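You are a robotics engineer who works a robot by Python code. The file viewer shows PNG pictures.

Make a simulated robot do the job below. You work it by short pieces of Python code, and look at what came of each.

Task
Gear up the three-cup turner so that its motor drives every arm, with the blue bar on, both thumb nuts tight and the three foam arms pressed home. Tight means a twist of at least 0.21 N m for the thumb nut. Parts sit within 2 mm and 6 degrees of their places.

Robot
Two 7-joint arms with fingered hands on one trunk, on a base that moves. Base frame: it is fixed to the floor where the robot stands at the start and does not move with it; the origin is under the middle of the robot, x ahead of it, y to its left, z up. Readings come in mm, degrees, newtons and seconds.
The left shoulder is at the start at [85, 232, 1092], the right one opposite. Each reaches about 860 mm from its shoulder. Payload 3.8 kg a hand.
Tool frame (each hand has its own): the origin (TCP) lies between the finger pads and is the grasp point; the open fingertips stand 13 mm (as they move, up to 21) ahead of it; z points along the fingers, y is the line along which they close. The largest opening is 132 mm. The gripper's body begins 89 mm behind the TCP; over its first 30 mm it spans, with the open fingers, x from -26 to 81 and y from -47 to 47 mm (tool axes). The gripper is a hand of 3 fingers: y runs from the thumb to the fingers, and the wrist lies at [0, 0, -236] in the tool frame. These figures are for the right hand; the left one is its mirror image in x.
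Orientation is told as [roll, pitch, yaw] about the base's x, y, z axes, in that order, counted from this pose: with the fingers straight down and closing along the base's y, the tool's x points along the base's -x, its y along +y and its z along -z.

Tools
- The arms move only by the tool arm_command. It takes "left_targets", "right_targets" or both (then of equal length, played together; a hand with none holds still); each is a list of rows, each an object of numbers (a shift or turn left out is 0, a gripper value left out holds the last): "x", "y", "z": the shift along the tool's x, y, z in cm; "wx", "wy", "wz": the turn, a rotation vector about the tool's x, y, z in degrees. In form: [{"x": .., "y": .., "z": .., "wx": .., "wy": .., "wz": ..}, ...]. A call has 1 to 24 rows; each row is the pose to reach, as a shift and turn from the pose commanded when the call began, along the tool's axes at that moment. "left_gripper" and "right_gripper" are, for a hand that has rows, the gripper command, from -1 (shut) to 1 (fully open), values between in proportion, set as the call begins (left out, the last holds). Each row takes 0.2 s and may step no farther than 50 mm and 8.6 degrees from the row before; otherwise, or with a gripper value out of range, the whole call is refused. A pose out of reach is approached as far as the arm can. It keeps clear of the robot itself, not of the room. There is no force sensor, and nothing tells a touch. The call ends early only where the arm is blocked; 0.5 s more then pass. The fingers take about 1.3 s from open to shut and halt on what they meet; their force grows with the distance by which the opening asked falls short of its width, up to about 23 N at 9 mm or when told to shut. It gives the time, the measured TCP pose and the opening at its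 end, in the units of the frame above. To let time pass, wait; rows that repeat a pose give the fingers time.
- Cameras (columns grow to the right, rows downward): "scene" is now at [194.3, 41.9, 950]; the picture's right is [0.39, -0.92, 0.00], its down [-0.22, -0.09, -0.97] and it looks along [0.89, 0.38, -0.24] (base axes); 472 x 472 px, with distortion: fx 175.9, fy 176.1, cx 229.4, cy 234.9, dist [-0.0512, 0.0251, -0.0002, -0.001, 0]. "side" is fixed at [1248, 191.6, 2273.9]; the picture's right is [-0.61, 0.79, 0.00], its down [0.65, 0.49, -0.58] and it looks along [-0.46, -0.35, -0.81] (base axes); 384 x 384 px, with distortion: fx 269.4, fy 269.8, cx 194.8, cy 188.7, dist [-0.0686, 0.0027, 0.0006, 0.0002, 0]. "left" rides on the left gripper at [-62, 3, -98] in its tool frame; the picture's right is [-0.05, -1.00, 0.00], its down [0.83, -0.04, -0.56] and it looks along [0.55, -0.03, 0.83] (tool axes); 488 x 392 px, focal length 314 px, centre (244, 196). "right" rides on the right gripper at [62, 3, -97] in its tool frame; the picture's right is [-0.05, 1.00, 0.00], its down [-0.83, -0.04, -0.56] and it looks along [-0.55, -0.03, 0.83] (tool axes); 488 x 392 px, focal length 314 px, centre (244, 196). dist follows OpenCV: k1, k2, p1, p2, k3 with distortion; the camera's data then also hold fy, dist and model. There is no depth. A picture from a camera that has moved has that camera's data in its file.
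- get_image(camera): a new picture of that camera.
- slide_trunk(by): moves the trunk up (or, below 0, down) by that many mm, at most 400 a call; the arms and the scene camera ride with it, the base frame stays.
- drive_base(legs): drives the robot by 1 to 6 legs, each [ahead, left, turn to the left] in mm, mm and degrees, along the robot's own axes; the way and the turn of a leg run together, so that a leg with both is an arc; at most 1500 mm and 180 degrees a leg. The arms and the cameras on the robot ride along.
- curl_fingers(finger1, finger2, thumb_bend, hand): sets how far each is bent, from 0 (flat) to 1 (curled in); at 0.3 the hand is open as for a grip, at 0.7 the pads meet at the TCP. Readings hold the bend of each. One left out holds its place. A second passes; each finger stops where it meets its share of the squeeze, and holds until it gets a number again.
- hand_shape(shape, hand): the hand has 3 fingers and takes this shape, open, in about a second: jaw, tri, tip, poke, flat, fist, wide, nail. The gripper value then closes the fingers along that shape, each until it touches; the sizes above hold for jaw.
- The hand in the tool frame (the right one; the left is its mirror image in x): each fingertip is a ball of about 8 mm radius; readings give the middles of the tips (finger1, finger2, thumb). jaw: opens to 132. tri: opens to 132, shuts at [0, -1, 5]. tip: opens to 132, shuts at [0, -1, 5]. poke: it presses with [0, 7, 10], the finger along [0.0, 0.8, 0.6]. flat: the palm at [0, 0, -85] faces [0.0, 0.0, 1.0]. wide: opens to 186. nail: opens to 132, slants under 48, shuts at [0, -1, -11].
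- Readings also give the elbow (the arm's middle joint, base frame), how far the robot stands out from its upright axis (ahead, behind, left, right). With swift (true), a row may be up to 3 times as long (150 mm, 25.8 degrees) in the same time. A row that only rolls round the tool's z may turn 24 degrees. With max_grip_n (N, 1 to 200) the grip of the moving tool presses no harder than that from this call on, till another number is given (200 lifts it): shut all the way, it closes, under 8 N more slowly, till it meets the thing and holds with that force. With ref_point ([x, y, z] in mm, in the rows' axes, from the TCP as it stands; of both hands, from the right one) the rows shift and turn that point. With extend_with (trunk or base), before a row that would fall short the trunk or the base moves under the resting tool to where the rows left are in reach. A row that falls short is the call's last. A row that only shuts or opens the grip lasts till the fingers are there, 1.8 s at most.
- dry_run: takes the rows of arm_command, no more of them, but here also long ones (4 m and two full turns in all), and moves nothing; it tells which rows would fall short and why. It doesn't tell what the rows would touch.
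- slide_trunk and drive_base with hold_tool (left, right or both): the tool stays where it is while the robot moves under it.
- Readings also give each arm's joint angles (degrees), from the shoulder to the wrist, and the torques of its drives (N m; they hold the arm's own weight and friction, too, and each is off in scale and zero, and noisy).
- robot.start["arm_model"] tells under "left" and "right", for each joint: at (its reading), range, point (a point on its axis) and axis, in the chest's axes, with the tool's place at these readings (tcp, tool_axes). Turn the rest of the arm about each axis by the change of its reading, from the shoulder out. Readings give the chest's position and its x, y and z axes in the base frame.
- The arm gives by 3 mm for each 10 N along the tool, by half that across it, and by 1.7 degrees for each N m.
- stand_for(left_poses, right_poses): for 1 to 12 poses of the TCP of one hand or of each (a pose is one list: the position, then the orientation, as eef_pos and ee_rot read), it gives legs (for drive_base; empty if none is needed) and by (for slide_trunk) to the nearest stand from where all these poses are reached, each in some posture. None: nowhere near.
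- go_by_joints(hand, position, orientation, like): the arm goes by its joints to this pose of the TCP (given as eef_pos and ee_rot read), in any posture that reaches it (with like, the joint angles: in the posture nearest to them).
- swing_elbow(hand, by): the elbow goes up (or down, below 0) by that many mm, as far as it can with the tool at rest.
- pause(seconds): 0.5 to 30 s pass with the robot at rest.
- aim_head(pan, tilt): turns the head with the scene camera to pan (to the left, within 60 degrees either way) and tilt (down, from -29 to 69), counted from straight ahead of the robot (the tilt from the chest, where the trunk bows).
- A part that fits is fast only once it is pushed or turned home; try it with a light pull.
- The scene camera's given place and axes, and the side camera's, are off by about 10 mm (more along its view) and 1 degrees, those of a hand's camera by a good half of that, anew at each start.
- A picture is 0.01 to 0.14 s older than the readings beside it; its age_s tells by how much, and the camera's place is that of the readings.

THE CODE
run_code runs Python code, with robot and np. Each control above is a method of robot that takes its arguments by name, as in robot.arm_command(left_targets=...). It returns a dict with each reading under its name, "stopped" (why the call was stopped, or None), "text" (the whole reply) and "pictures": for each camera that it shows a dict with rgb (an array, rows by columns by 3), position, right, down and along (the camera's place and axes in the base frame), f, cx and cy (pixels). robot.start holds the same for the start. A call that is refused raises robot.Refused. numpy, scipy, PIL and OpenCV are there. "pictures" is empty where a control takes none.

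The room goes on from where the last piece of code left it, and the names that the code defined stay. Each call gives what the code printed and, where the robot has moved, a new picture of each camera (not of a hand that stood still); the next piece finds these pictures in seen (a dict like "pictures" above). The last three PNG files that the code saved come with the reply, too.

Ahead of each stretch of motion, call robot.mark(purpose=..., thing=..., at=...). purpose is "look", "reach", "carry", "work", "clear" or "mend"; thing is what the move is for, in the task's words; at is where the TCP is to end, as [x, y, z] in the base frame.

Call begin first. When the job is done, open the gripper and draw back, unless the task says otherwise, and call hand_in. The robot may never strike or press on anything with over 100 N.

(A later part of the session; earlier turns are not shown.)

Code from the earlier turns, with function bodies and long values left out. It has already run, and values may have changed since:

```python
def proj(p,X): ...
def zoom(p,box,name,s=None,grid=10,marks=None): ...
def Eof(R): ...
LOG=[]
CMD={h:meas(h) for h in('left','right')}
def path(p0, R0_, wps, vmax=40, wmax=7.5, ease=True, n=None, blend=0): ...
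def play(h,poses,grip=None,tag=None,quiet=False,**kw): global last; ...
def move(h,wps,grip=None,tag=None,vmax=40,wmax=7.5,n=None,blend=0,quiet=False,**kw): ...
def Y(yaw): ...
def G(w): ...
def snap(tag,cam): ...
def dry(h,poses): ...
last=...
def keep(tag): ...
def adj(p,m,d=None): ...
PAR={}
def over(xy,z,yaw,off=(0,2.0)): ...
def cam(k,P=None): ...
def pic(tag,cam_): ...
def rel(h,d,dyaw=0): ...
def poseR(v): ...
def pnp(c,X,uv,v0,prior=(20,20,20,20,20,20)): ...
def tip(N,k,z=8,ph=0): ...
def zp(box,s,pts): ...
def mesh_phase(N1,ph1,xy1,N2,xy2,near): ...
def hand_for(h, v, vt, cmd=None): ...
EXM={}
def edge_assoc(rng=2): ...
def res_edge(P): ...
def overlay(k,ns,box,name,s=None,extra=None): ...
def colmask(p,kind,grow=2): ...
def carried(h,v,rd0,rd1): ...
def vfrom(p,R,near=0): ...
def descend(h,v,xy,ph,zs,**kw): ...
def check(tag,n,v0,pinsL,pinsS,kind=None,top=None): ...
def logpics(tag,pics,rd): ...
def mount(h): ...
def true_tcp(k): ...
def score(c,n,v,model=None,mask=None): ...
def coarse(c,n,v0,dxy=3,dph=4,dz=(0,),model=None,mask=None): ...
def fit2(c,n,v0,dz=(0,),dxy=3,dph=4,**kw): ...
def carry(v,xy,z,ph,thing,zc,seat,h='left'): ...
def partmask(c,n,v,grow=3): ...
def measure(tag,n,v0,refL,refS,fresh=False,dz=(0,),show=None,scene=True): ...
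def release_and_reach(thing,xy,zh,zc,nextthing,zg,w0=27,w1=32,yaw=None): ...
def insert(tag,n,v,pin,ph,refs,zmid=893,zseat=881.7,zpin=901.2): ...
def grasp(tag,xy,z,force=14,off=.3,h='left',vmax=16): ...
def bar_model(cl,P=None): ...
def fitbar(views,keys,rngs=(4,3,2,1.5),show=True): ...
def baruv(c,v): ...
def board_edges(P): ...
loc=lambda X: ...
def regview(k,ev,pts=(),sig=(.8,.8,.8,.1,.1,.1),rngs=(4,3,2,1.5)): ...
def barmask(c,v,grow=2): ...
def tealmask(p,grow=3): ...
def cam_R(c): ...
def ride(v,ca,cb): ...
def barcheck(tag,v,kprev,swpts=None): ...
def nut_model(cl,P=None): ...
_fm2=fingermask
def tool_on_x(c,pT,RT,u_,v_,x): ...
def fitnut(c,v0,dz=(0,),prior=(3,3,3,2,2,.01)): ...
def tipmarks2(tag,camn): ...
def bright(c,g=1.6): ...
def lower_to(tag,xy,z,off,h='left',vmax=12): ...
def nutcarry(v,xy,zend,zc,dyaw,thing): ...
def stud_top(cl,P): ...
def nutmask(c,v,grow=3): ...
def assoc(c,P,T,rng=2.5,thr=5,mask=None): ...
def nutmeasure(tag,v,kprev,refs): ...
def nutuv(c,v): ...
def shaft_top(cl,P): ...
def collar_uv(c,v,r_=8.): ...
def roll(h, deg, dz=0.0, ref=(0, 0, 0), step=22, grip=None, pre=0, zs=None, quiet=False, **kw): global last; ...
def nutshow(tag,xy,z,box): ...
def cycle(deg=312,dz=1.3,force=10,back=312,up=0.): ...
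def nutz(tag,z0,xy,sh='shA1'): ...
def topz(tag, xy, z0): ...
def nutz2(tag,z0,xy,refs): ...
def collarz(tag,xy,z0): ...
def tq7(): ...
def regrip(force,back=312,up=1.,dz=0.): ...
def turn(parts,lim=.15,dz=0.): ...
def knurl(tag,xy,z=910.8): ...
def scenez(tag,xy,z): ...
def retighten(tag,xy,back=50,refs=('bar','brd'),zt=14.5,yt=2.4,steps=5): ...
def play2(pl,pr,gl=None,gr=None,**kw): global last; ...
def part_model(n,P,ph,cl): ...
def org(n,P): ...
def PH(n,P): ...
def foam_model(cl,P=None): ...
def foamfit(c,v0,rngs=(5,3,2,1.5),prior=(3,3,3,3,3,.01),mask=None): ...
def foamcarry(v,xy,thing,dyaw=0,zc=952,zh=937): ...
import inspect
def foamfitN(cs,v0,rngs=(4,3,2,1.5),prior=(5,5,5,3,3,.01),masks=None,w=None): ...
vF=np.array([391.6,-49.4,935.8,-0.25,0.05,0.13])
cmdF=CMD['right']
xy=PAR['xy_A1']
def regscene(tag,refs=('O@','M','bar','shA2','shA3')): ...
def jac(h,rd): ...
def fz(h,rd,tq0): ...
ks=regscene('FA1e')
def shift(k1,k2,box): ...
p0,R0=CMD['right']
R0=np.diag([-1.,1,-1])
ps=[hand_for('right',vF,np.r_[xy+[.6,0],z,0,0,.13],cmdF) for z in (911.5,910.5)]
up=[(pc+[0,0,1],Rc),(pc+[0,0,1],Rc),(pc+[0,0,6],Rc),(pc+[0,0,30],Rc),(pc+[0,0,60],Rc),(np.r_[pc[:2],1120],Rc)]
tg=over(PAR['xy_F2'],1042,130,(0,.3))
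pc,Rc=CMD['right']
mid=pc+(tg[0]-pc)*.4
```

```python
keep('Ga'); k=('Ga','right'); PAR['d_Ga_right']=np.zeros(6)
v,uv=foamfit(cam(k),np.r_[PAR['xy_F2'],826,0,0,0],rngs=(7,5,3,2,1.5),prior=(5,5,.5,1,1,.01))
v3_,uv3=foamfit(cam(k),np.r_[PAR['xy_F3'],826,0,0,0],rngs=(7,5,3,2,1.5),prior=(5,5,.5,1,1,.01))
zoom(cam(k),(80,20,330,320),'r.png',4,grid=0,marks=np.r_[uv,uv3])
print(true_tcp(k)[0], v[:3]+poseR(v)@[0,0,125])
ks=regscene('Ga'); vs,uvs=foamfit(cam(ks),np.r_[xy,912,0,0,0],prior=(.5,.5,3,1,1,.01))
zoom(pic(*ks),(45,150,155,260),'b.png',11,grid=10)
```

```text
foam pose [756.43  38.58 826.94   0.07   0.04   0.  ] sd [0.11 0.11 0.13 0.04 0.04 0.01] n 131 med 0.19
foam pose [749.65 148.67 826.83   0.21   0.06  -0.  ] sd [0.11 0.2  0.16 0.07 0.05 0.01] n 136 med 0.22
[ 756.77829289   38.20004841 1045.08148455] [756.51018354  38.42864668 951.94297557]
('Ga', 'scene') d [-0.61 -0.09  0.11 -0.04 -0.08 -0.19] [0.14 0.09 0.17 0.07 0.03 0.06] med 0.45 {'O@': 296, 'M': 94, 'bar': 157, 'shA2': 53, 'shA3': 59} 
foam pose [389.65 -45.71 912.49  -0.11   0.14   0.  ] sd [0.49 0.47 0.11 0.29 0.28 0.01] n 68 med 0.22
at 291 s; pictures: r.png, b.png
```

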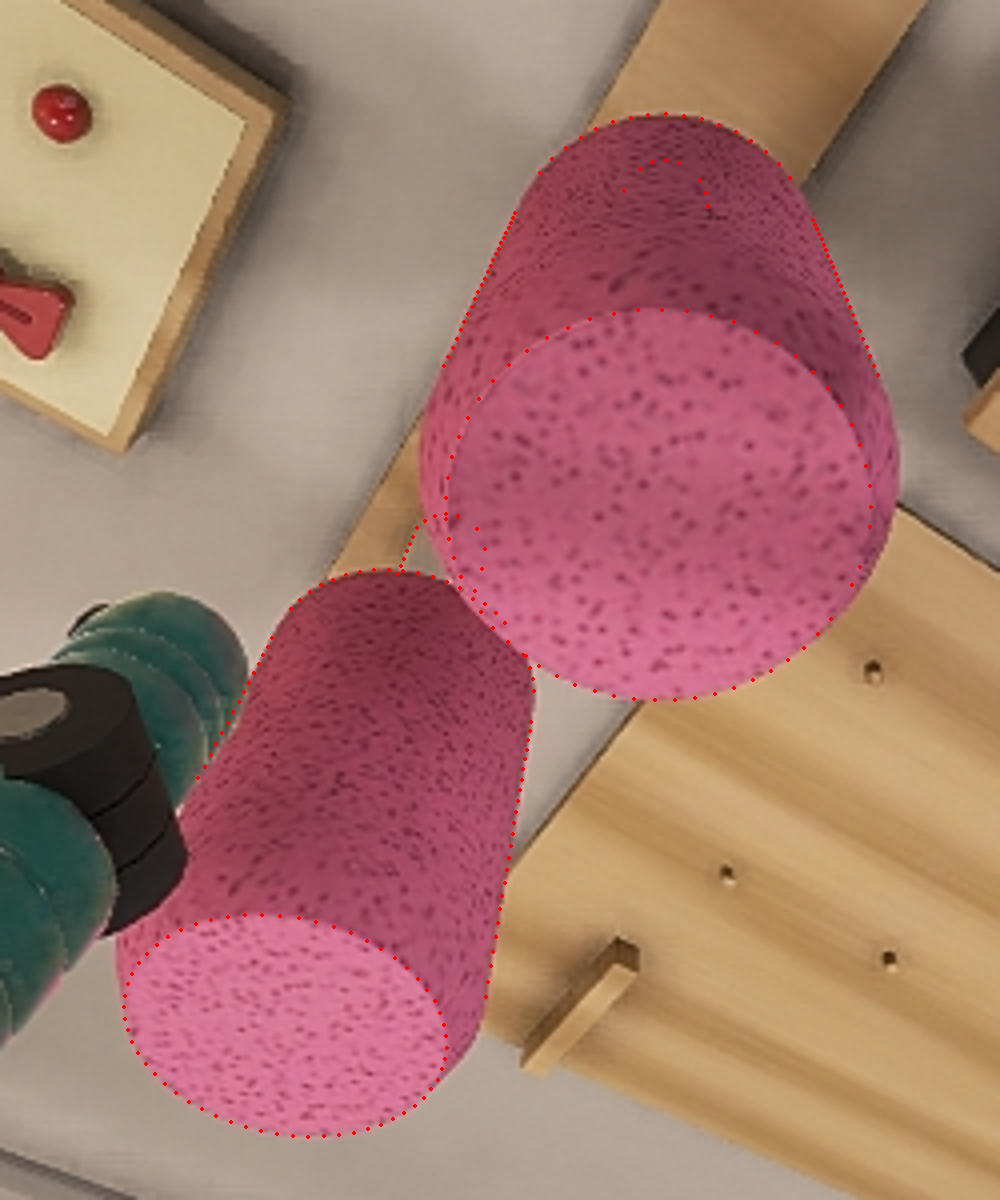

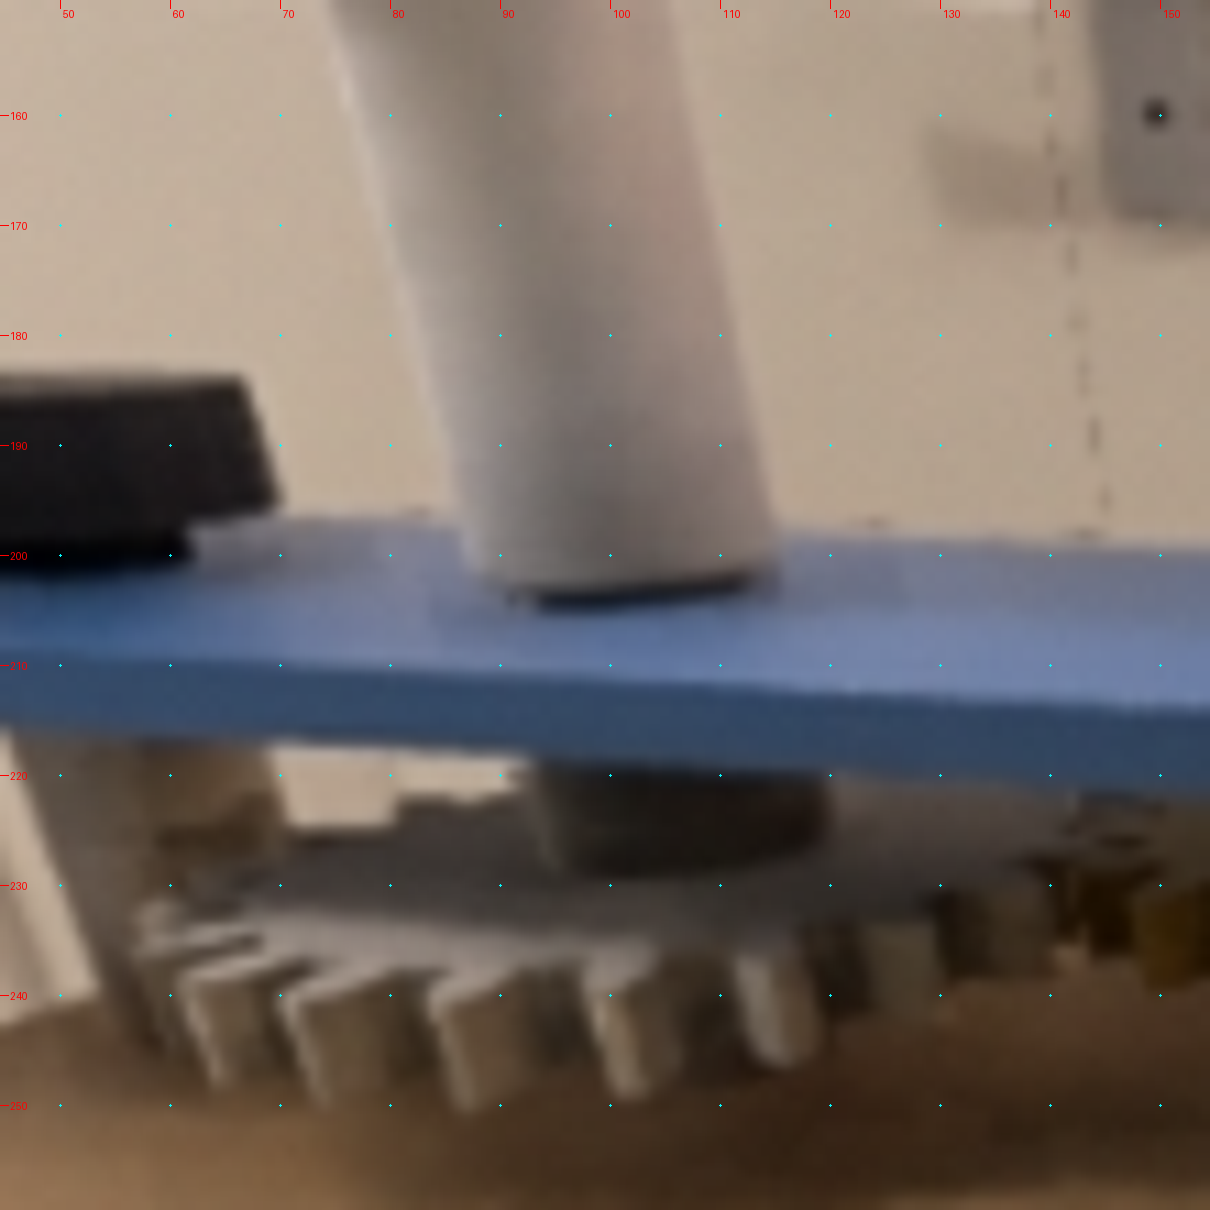

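```python
lower_to('Ga',v[:2],958.5,-.3,h='right',vmax=25)
rd=play('right',[CMD['right']]*5,grip=-1,max_grip_n=200)
snap('Gc','right'); k=('Gc','right'); PAR['d_Gc_right']=np.zeros(6)
v,uv=foamfit(cam(k),np.r_[v[:2],826.5,0,0,0],rngs=(7,5,3,2,1.5),prior=(5,5,2,2,2,.01))
print(true_tcp(k)[0]); zoom(cam(k),(60,20,430,380),'r.png',3,grid=0,marks=uv)
```

```text
shift [ -0.6   0.2 -86.6]
t=292.6 right pos [754.3  41.3 956.8] rot [-0.2, 0.2, 129.9] meas-cmd [-0.3  0.4  1.4] w 82.1 tips [[12.1, 48.7, 6.0], [-12.1, 50.2, 4.6], [0.2, -50.9, 3.0]]
   q [114.9, 83.9, -67.4, 122.4, 108.2, -94.6, -60.3] tq [13.35, 4.31, 7.28, -1.93, 0.07, 0.2, 0.04] el [1022.5, -88.1, 1162.9] stopped None {"right joints allow a turn about the tool's z of": [230.0, -110.0]}
t=294.7 right pos [754.4  41.  956.9] rot [-0.2, 0.2, 129.9] meas-cmd [-0.2  0.1  1.5] w 54.7 tips [[12.7, 33.9, 5.3], [-11.3, 34.4, 5.2], [-0.3, -36.6, 4.4]]
   q [114.9, 83.9, -67.4, 122.4, 108.2, -94.6, -60.3] tq [13.75, 4.0, 7.36, -2.17, 0.0, 0.16, 0.04] el [1022.5, -88.1, 1162.9] stopped None {"right joints allow a turn about the tool's z of": [230.0, -110.0]}
foam pose [756.8   38.39 825.46   0.3   -0.03  -0.  ] sd [0.07 0.08 0.03 0.03 0.03 0.01] n 119 med 0.22
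[755.59408195  38.87918646 956.59778388]
at 295 s; pictures: scene, right, side, r.png
```

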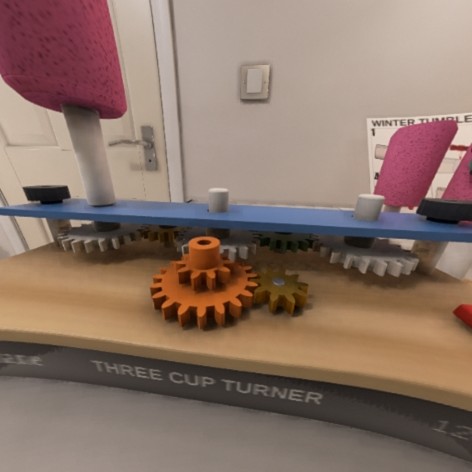

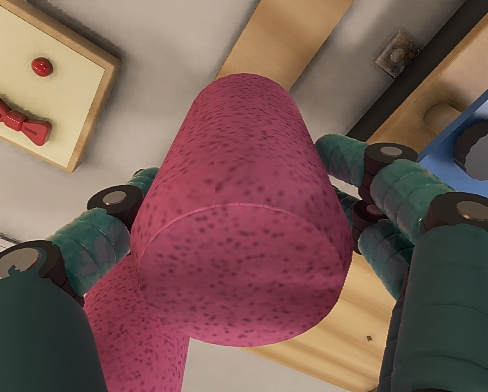

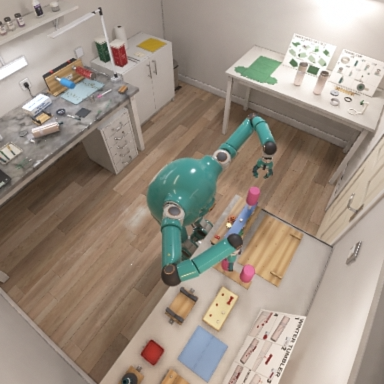

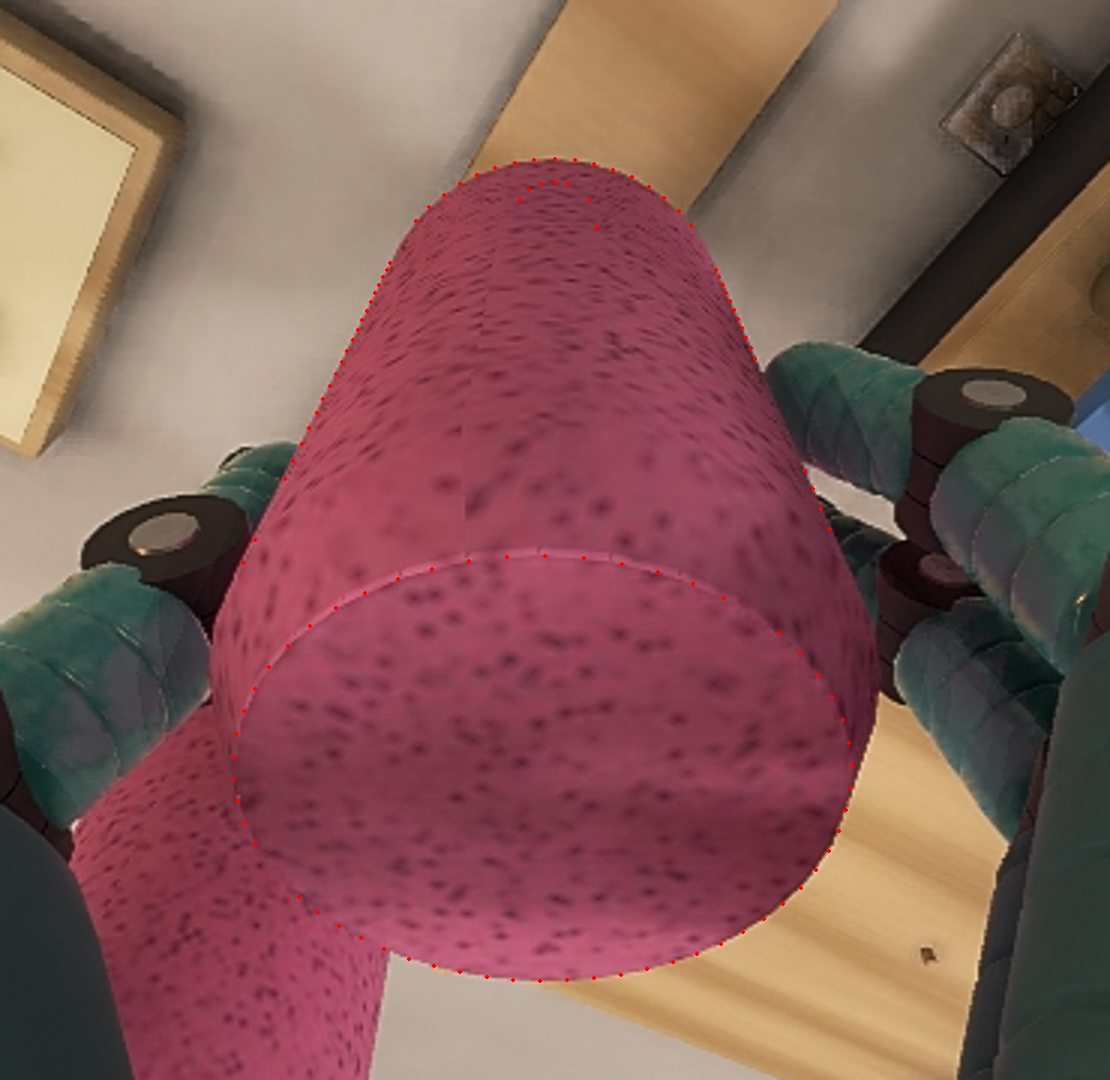

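```python
def vcmd(v,k,h='right'):
    pt_,Rt=true_tcp(k); pc,Rc=CMD[h]; D=Rc@Rt.T
    return vfrom(pc+D@(v[:3]-pt_),D@poseR(v))
vprev=v.copy(); kprev=('Gc','right')
vc=vcmd(v,kprev); print(vc.round(2))
rd=foamcarry(vc,PAR['xy_A2'],'second foam arm',dyaw=55,zc=952,zh=936)
```

```text
[755.44  40.37 824.28   0.27   0.14   0.02]
[[755.0, 41.0, 961.0], [755.0, 41.0, 977.0], [755.0, 41.0, 1009.0], [755.0, 41.0, 1041.0], [753.0, 40.0, 1071.0], [735.0, 35.0, 1083.0], [705.0, 25.0, 1083.0], [674.0, 16.0, 1083.0], [644.0, 6.0, 1083.0], [614.0, -3.0, 1083.0], [584.0, -13.0, 1083.0], [554.0, -22.0, 1083.0], [523.0, -32.0, 1083.0], [497.0, -40.0, 1079.0], [493.0, -41.0, 1067.0]]
every row is in reach
t=298.1 right pos [ 493.6  -42.4 1068.1] rot [0.1, 0.5, -175.1] meas-cmd [ 0.3 -1.4  1. ] w 54.3 tips [[12.7, 33.9, 5.3], [-12.1, 33.0, 5.7], [-0.3, -36.6, 4.4]]
   q [138.8, 38.3, -64.7, 101.4, 118.5, -101.3, -82.2] tq [16.32, 6.41, 7.53, -2.85, -0.01, 0.21, 0.09] el [781.0, -4.0, 1235.7] stopped None {"right joints allow a turn about the tool's z of": [270.0, -90.0]}
at 298 s; pictures: scene, right, side
```

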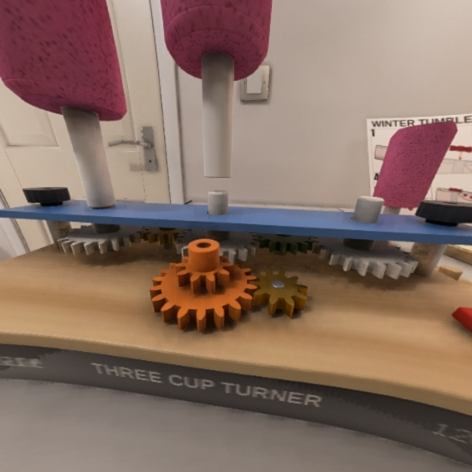

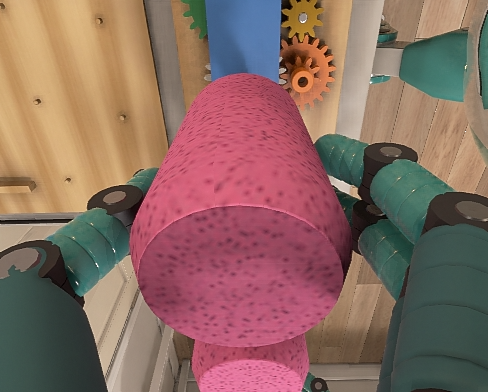

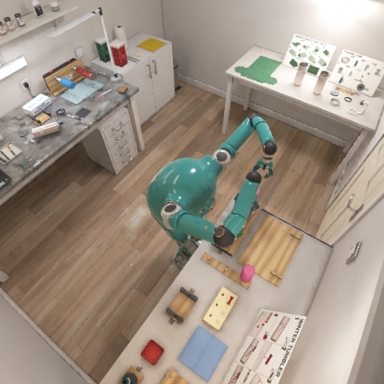

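```python
keep('GA2'); snap('GA2','left')
ks=regscene('GA2',('O@','M','bar','shA2','shA3')); kl=('GA2','left'); kr=('GA2','right')
PAR['d_GA2_right']=np.zeros(6)
v=ride(vprev,cam(kprev),cam(kr)); print(v.round(2))
fingermask=tealmask
regview(kl,['bar','N1@','O@','brd'],sig=(1,1,1,.3,.3,.3),rngs=(3,2,1.5))
EXM[kr]=colmask(pic(*kr),'F')
regview(kr,['bar','O@','M','brd'],sig=(1,1,1,.3,.3,.3),rngs=(4,3,2,1.5))
fingermask=_fm2
vr,uvr=foamfit(cam(kr),v)
vs,uvs=foamfit(cam(ks),vr,prior=(3,1,3,.3,.3,.01))
overlay(kr,['bar','O@','M','brd'],(120,0,380,360),'r.png',3,extra=uvr)
overlay(ks,['shA2','bar'],(170,120,270,220),'s.png',11,extra=uvs)
c=cam(kl); R=poseR(vr); Pp,T,So=foam_model(R.T@(c['position']-vr[:3]))
overlay(kl,['shA2','bar'],(160,320,230,392),'l.png',15,extra=proj(c,Pp@R.T+vr[:3]))
print(PAR['xy_A2'])
```

```text
('GA2', 'scene') d [-0.87 -0.26 -0.15  0.11 -0.13 -0.23] [0.14 0.08 0.17 0.08 0.03 0.06] med 0.44 {'O@': 298, 'M': 94, 'bar': 157, 'shA2': 65, 'shA3': 62} 
[497.58 -42.66 937.04  -0.14  -0.11  54.82]
('GA2', 'left') d [-0.78 -0.4  -0.15 -0.03 -0.05  0.07] [0.15 0.23 0.38 0.07 0.04 0.03] med 0.42 {'bar': 99, 'N1@': 140, 'O@': 281, 'brd': 116} 
('GA2', 'right') d [ 0.71  2.45  2.29 -0.08  0.52 -0.11] [0.73 0.52 0.29 0.1  0.14 0.07] med 0.49 {'bar': 22, 'O@': 273, 'M': 68, 'brd': 43} 
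foam pose [496.66 -41.21 937.16   0.18   0.1   54.82] sd [0.1  0.1  0.06 0.04 0.04 0.01] n 74 med 0.57
foam pose [493.85 -40.51 938.04   0.04   0.44  54.82] sd [0.15 0.46 0.08 0.23 0.1  0.01] n 57 med 0.23
[494.89059598 -40.78925405]
at 298 s; pictures: r.png, s.png, l.png
```

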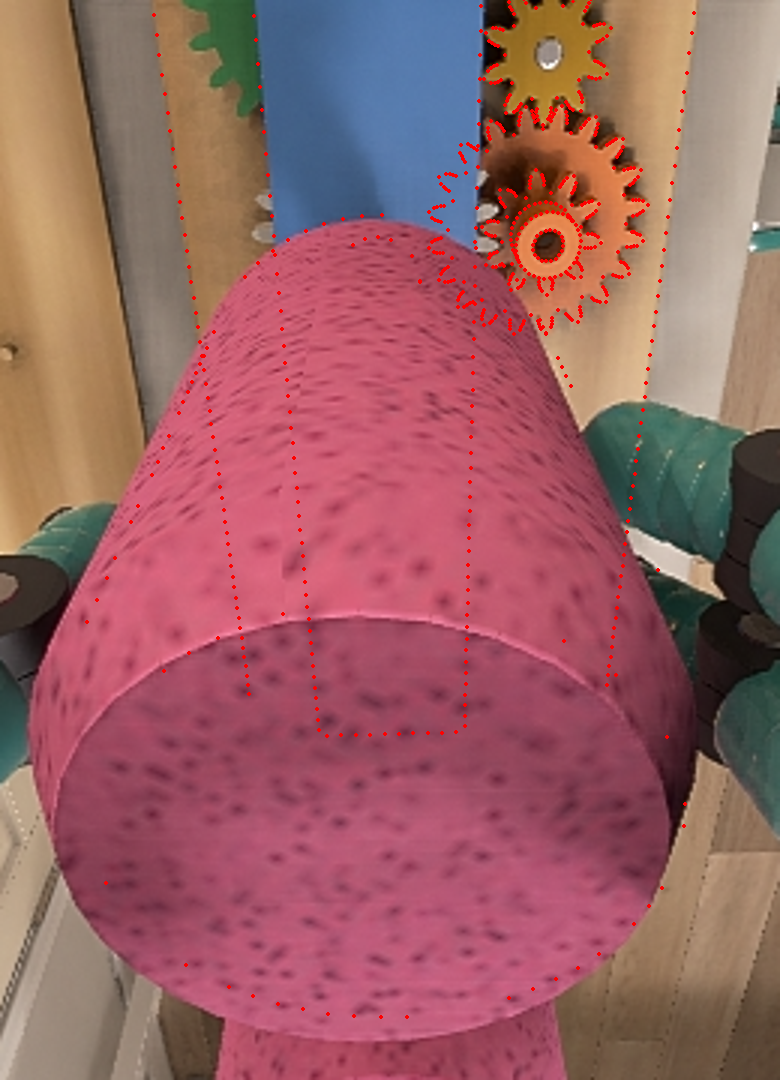

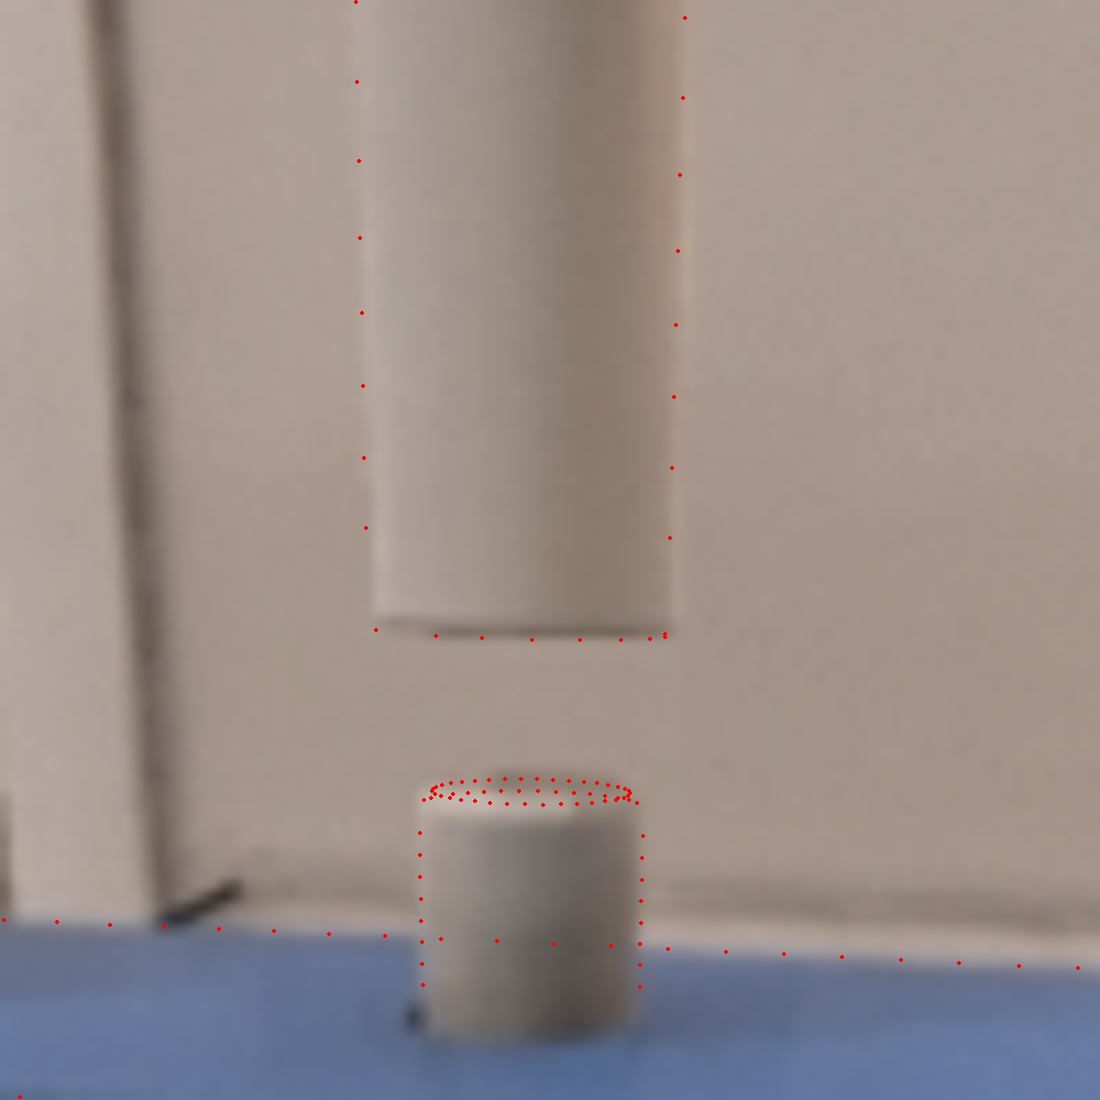

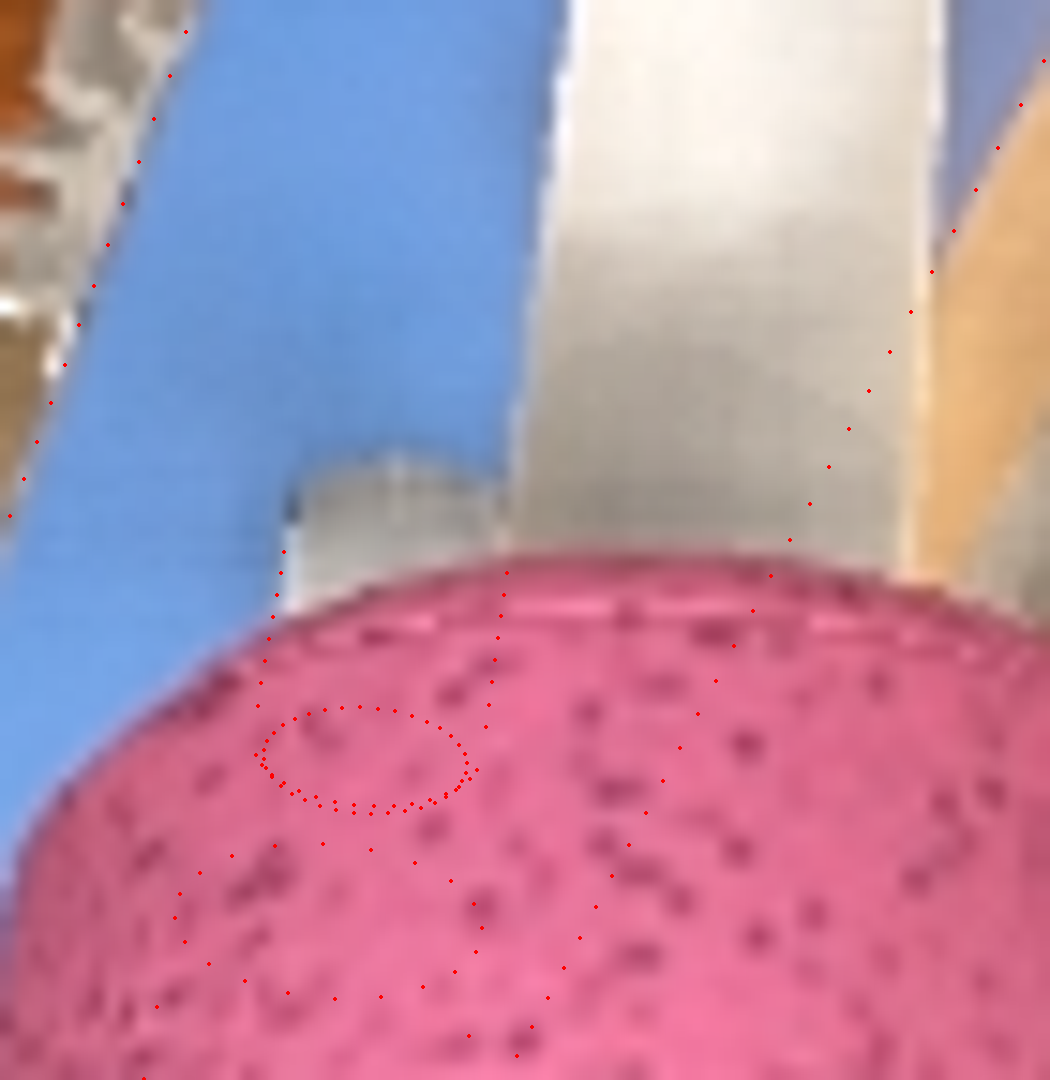

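```python
v=ride(vprev,cam(kprev),cam(kr)); print(v.round(2))
vr,uvr=foamfit(cam(kr),v)
vs,uvs=foamfit(cam(ks),vr,prior=(3,.5,3,.3,.3,.01))
v3,U=foamfitN([cam(ks),cam(kr)],vr)
overlay(kr,['bar','O@','M','brd'],(120,0,380,360),'r.png',3,extra=uvr)
print(true_tcp(kr)[0],Eof(true_tcp(kr)[1]))
# sensitivity of the registration
fingermask=tealmask
d0=PAR['d_GA2_right'].copy()
for sig in((.7,.7,.7,.1,.1,.1),(2,2,2,.5,.5,.5)):
    regview(kr,['bar','O@','M','brd'],sig=sig,rngs=(4,3,2,1.5)); print(ride(vr,adj(pic(*kr),np.zeros(6),d0) if 0 else cam(kr,{**PAR,'d_GA2_right':d0}),cam(kr)).round(2))
PAR['d_GA2_right']=d0
fingermask=_fm2
```

```text
[496.15 -40.42 939.91  -0.22   0.42  54.71]
foam pose [496.24 -40.18 939.95  -0.16   0.37  54.71] sd [0.07 0.08 0.03 0.03 0.03 0.01] n 123 med 0.28
foam pose [493.81 -40.41 938.07   0.02   0.44  54.71] sd [0.13 0.37 0.08 0.2  0.1  0.01] n 57 med 0.21
pose [496.12 -40.21 939.9   -0.17   0.39  54.71] sd [0.06 0.08 0.03 0.03 0.02 0.01] [(30, np.float64(0.69)), (125, np.float64(0.27))]
[ 495.54705794  -40.16628941 1071.014818  ] [   0.25242982   -0.1354791  -175.30926489]
('GA2', 'right') d [-0.26  2.02  2.76  0.01  0.33 -0.1 ] [0.48 0.37 0.27 0.07 0.09 0.06] med 0.51 {'bar': 22, 'O@': 276, 'M': 71, 'brd': 41} 
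[496.07 -40.24 940.2   -0.07   0.18  54.72]
('GA2', 'right') d [-0.37  3.55  3.66 -0.33  0.18 -0.37] [1.02 0.62 0.34 0.12 0.2  0.09] med 0.48 {'bar': 22, 'O@': 254, 'M': 44, 'brd': 34} 
[496.57 -39.78 940.94  -0.41   0.03  54.45]
at 298 s; pictures: r.png
```

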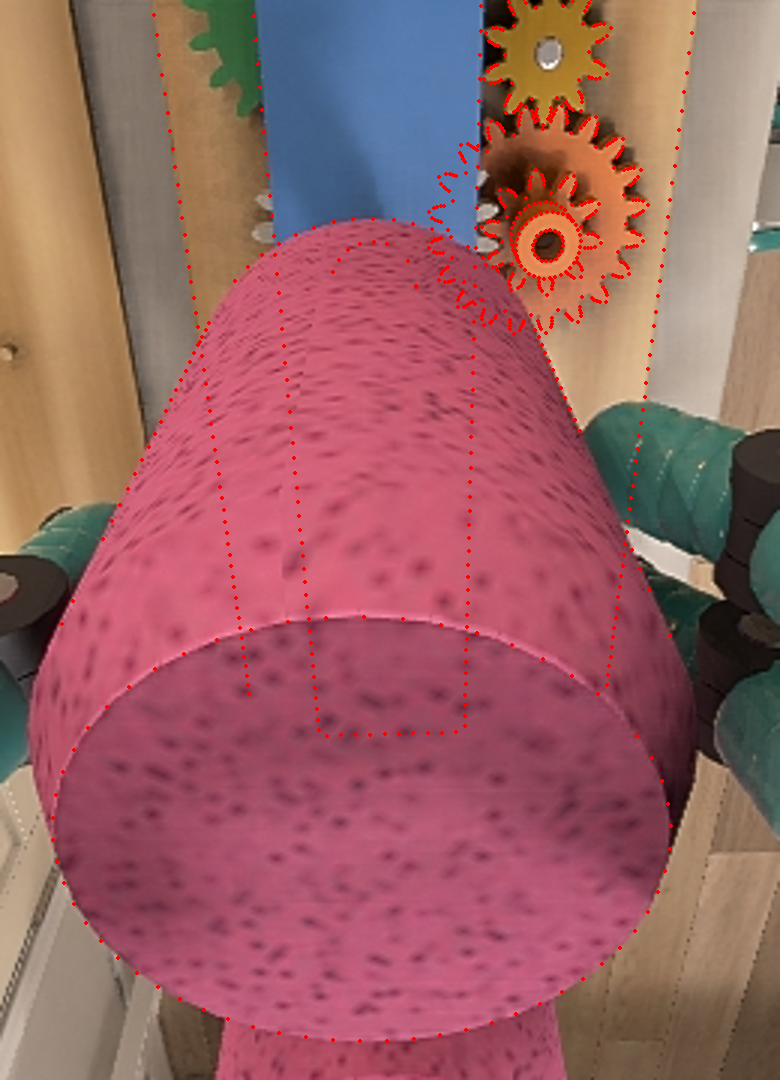

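```python
vF=np.array([494.0,-40.3,938.0,-0.1,0.4,0.]); cmdF=CMD['right']; xy=PAR['xy_A2']; tq0=last['right_joint torques']
tg=hand_for('right',vF,np.r_[xy,912,0,0,0],cmdF)
robot.mark(purpose='work',thing='second foam arm onto its shaft',at=[float(a) for a in tg[0]])
ps=[hand_for('right',vF,np.r_[xy,z,0,0,0],cmdF) for z in (934,930.5,928,926,924,921)]
rd=play('right',ps); fz('right',rd,tq0)
snap('GA2b','scene'); ks=regscene('GA2b',('O@','M','bar','shA3'))
vs,uv=foamfit(cam(ks),np.r_[xy,921,0,0,0],prior=(1,.5,3,.5,.5,.01))
zoom(pic(*ks),(170,130,270,230),'s.png',11,grid=0)
```

```text
t=299.6 right pos [ 493.4  -43.8 1051.5] rot [0.1, 0.4, -175.2] meas-cmd [ 0.1 -2.   1.4] w 54.3 tips [[12.7, 33.9, 5.3], [-12.1, 33.0, 5.7], [-0.3, -36.6, 4.4]]
   q [137.2, 38.1, -65.3, 103.4, 117.0, -99.7, -81.1] tq [16.7, 5.43, 7.28, -2.85, 0.0, 0.19, 0.06] el [778.2, 0.5, 1227.5] stopped None {"right joints allow a turn about the tool's z of": [270.0, -90.0]}
force by hand [-1.3 -0.9 -0.6] Fz only -0.5
('GA2b', 'scene') d [-0.75 -0.25 -0.07  0.08 -0.14 -0.2 ] [0.15 0.09 0.17 0.08 0.03 0.07] med 0.4 {'O@': 296, 'M': 97, 'bar': 162, 'shA3': 64} 
foam pose [493.41 -40.89 921.29   0.17  -0.09   0.  ] sd [0.14 0.4  0.09 0.25 0.09 0.01] n 67 med 0.36
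at 300 s; pictures: scene, right, side, s.png
```

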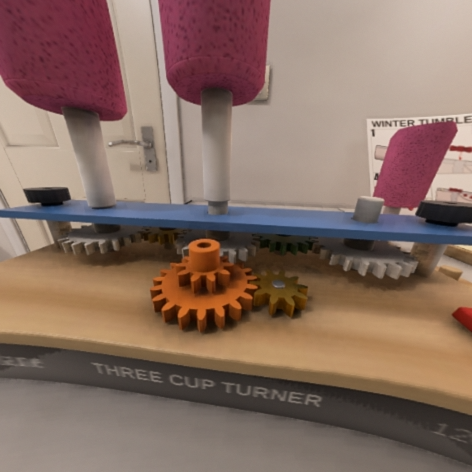

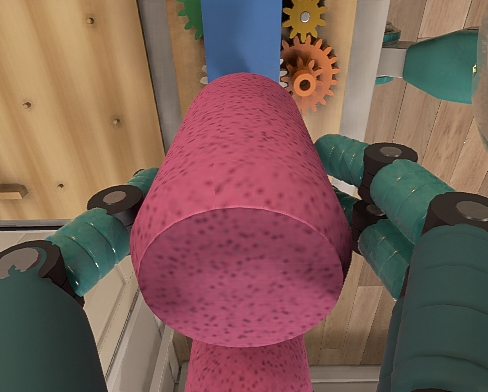

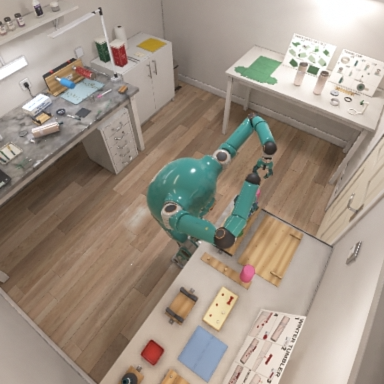

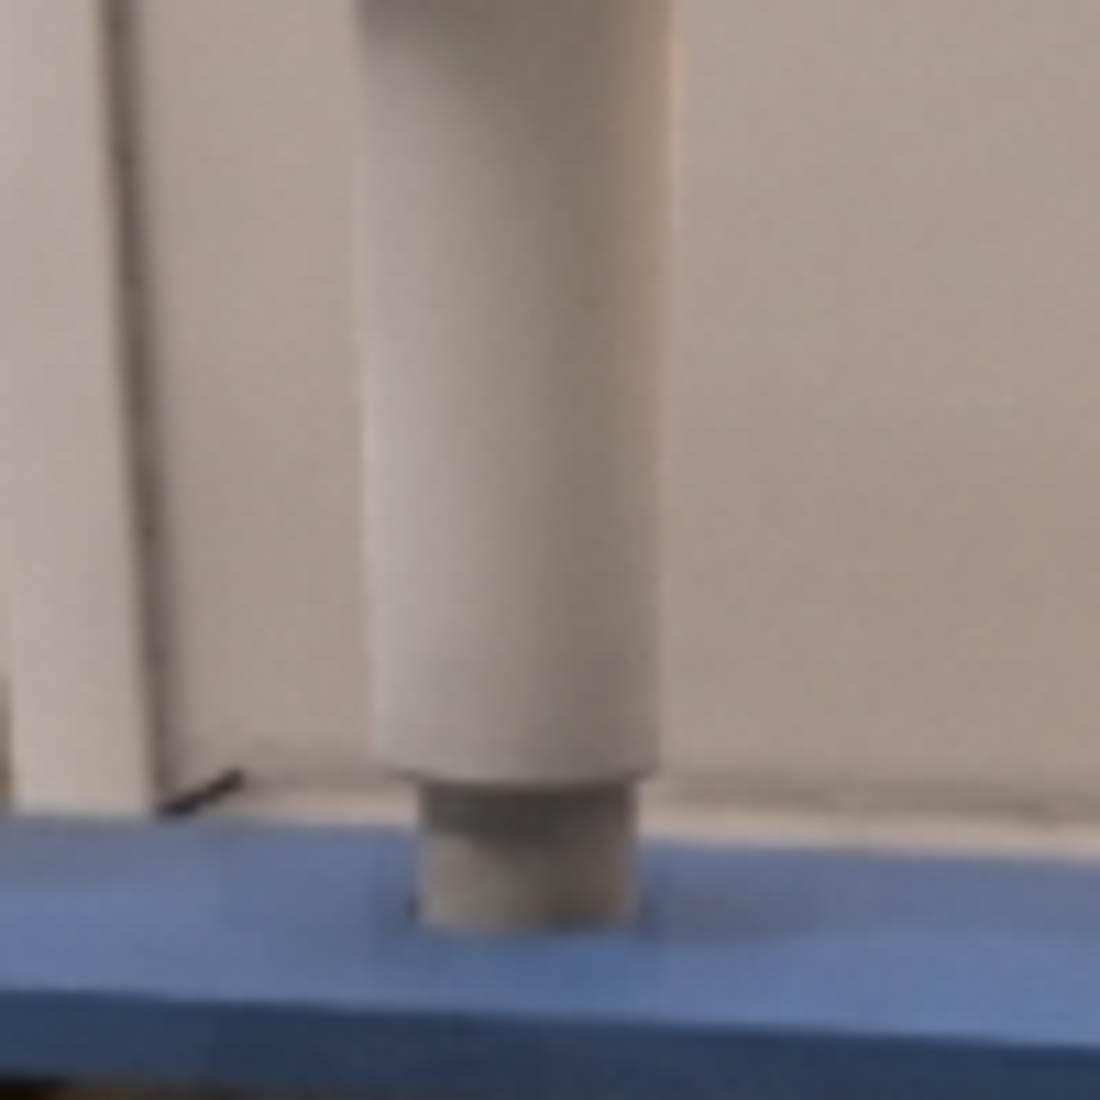

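```python
o_=np.array([.7,.4])
ps=[hand_for('right',vF,np.r_[xy+o_,z,0,0,0],cmdF) for z in (917,914,911,908,905,902,901.5)]
rd=play('right',ps); fz('right',rd,tq0)
snap('GA2d','scene'); ks=regscene('GA2d',('O@','M','bar','shA3'))
vs,uv=foamfit(cam(ks),np.r_[xy,912.5,0,0,0],prior=(1,.5,3,.5,.5,.01))
zoom(pic(*ks),(170,170,270,270),'a.png',11,grid=10)
```

```text
t=301.3 right pos [ 493.4  -42.9 1041.1] rot [-0.2, 0.5, -175.3] meas-cmd [-0.6 -1.5 10.5] w 54.5 tips [[12.7, 33.9, 5.3], [-11.8, 32.4, 3.0], [-0.9, -36.4, 2.9]]
   q [136.1, 38.0, -65.6, 104.5, 115.7, -99.1, -80.6] tq [9.55, 0.62, -1.35, -0.57, -0.11, 0.22, 0.0] el [779.9, 5.3, 1219.1] stopped None {"right joints allow a turn about the tool's z of": [270.0, -90.0]}
force by hand [ -3.5   0.2 -27.5] Fz only -26.8
('GA2d', 'scene') d [-0.72 -0.08 -0.03  0.01 -0.1  -0.17] [0.15 0.09 0.18 0.08 0.03 0.07] med 0.4 {'O@': 295, 'M': 91, 'bar': 157, 'shA3': 62} 
foam pose [494.02 -40.52 912.45   0.1   -0.12  -0.  ] sd [0.13 0.4  0.09 0.25 0.09 0.01] n 72 med 0.24
at 301 s; pictures: scene, right, side, a.png
```

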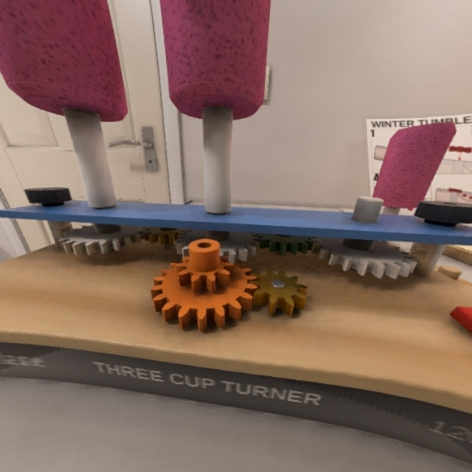

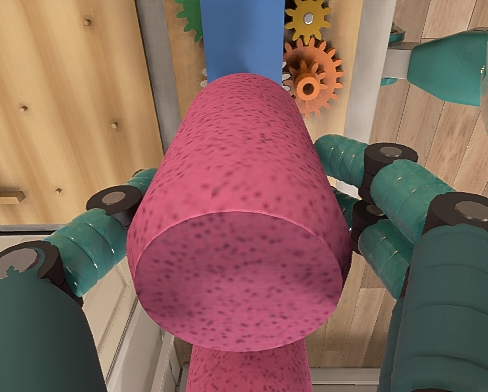

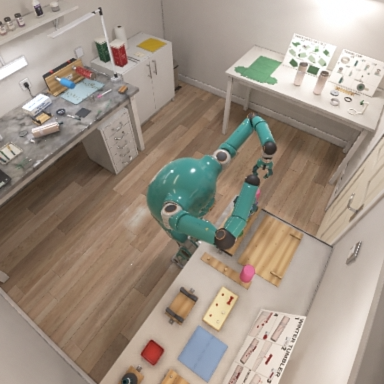

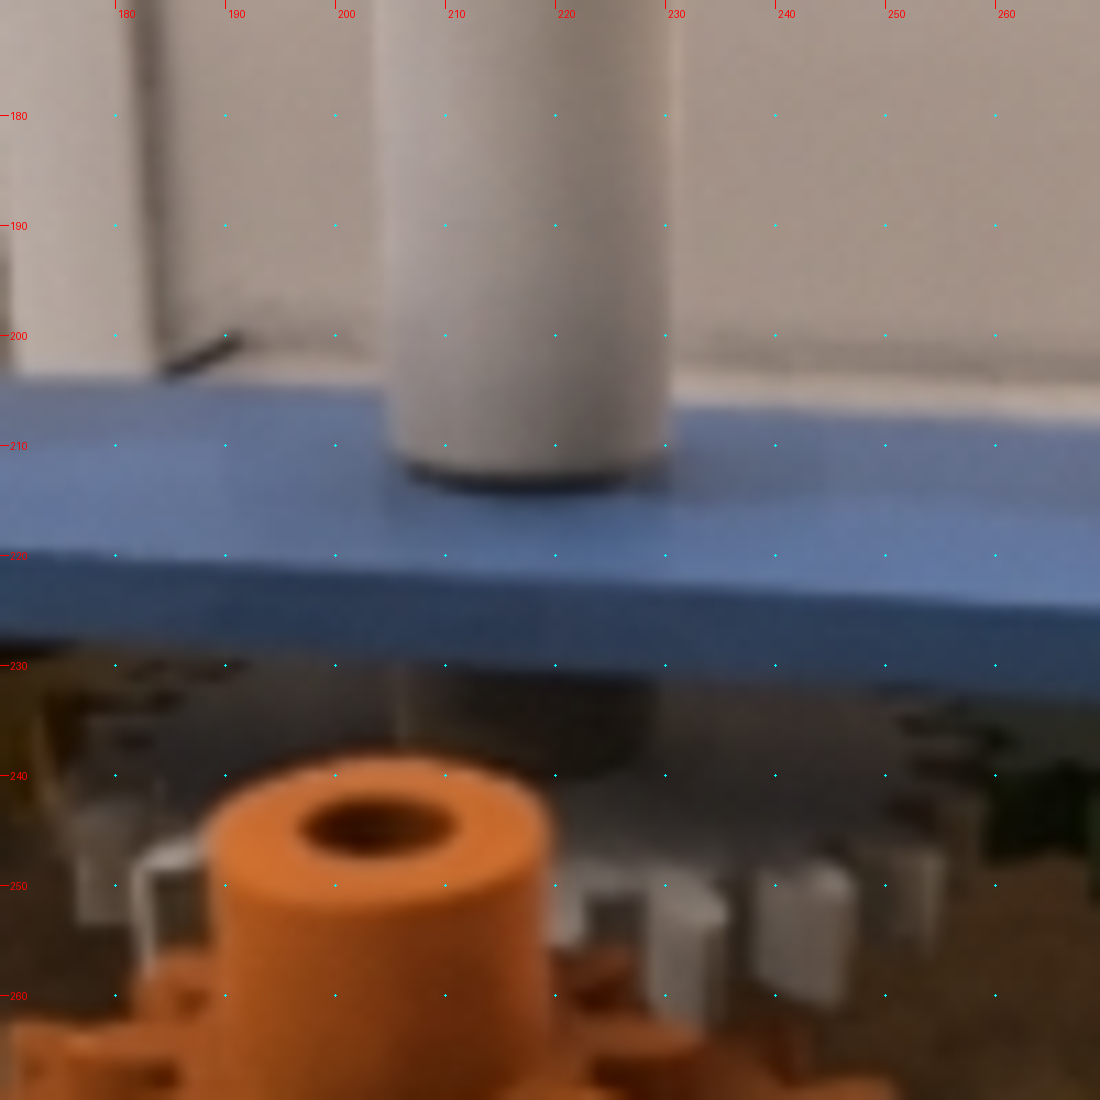

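```python
tg=hand_for('right',vF,np.r_[xy+o_,914,0,0,0],cmdF)
robot.mark(purpose='work',thing='second foam arm: light pull to check',at=[float(a) for a in tg[0]])
ps=[hand_for('right',vF,np.r_[xy+o_,z,0,0,0],cmdF) for z in (906,911,913,914,914)]
rd=play('right',ps); fz('right',rd,tq0)
snap('GA2e','scene'); ks=regscene('GA2e',('O@','M','bar','shA3'))
vs,uv=foamfit(cam(ks),np.r_[xy,913,0,0,0],prior=(1,.5,3,.5,.5,.01))
k1=('GA2d','scene')
print('gear',shift(k1,ks,(224,243,257,263)),'tube end',shift(k1,ks,(202,206,234,213)),'bar',shift(k1,ks,(195,217,250,229)) if 0 else '', 'green',shift(k1,ks,(262,238,310,252)))
zoom(pic(*ks),(170,170,270,270),'b.png',11,grid=10)
```

```text
t=302.4 right pos [ 494.1  -43.1 1043.3] rot [0.2, 0.8, -175.1] meas-cmd [ 0.1 -1.7  0.2] w 54.5 tips [[12.7, 33.9, 5.3], [-10.7, 33.5, 4.7], [-0.9, -36.4, 2.9]]
   q [136.3, 37.9, -65.3, 104.2, 116.2, -99.7, -80.6] tq [17.34, 6.39, 8.45, -3.12, -0.03, 0.13, 0.04] el [779.4, 2.6, 1220.0] stopped None {"right joints allow a turn about the tool's z of": [270.0, -90.0]}
force by hand [-0.5 -0.6  2.8] Fz only 2.8
('GA2e', 'scene') d [-0.67 -0.13 -0.01  0.03 -0.11 -0.15] [0.15 0.09 0.17 0.08 0.03 0.07] med 0.39 {'O@': 302, 'M': 93, 'bar': 159, 'shA3': 64} 
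foam pose [494.09 -40.13 913.41   0.58   0.29  -0.  ] sd [0.14 0.46 0.1  0.29 0.09 0.01] n 71 med 0.25
gear (array([ 0.43, -1.34]), 0.971) tube end (array([ 0.32, -1.36]), 0.979) bar  green (array([ 0.48, -0.22]), 0.979)
at 302 s; pictures: scene, side, b.png
```

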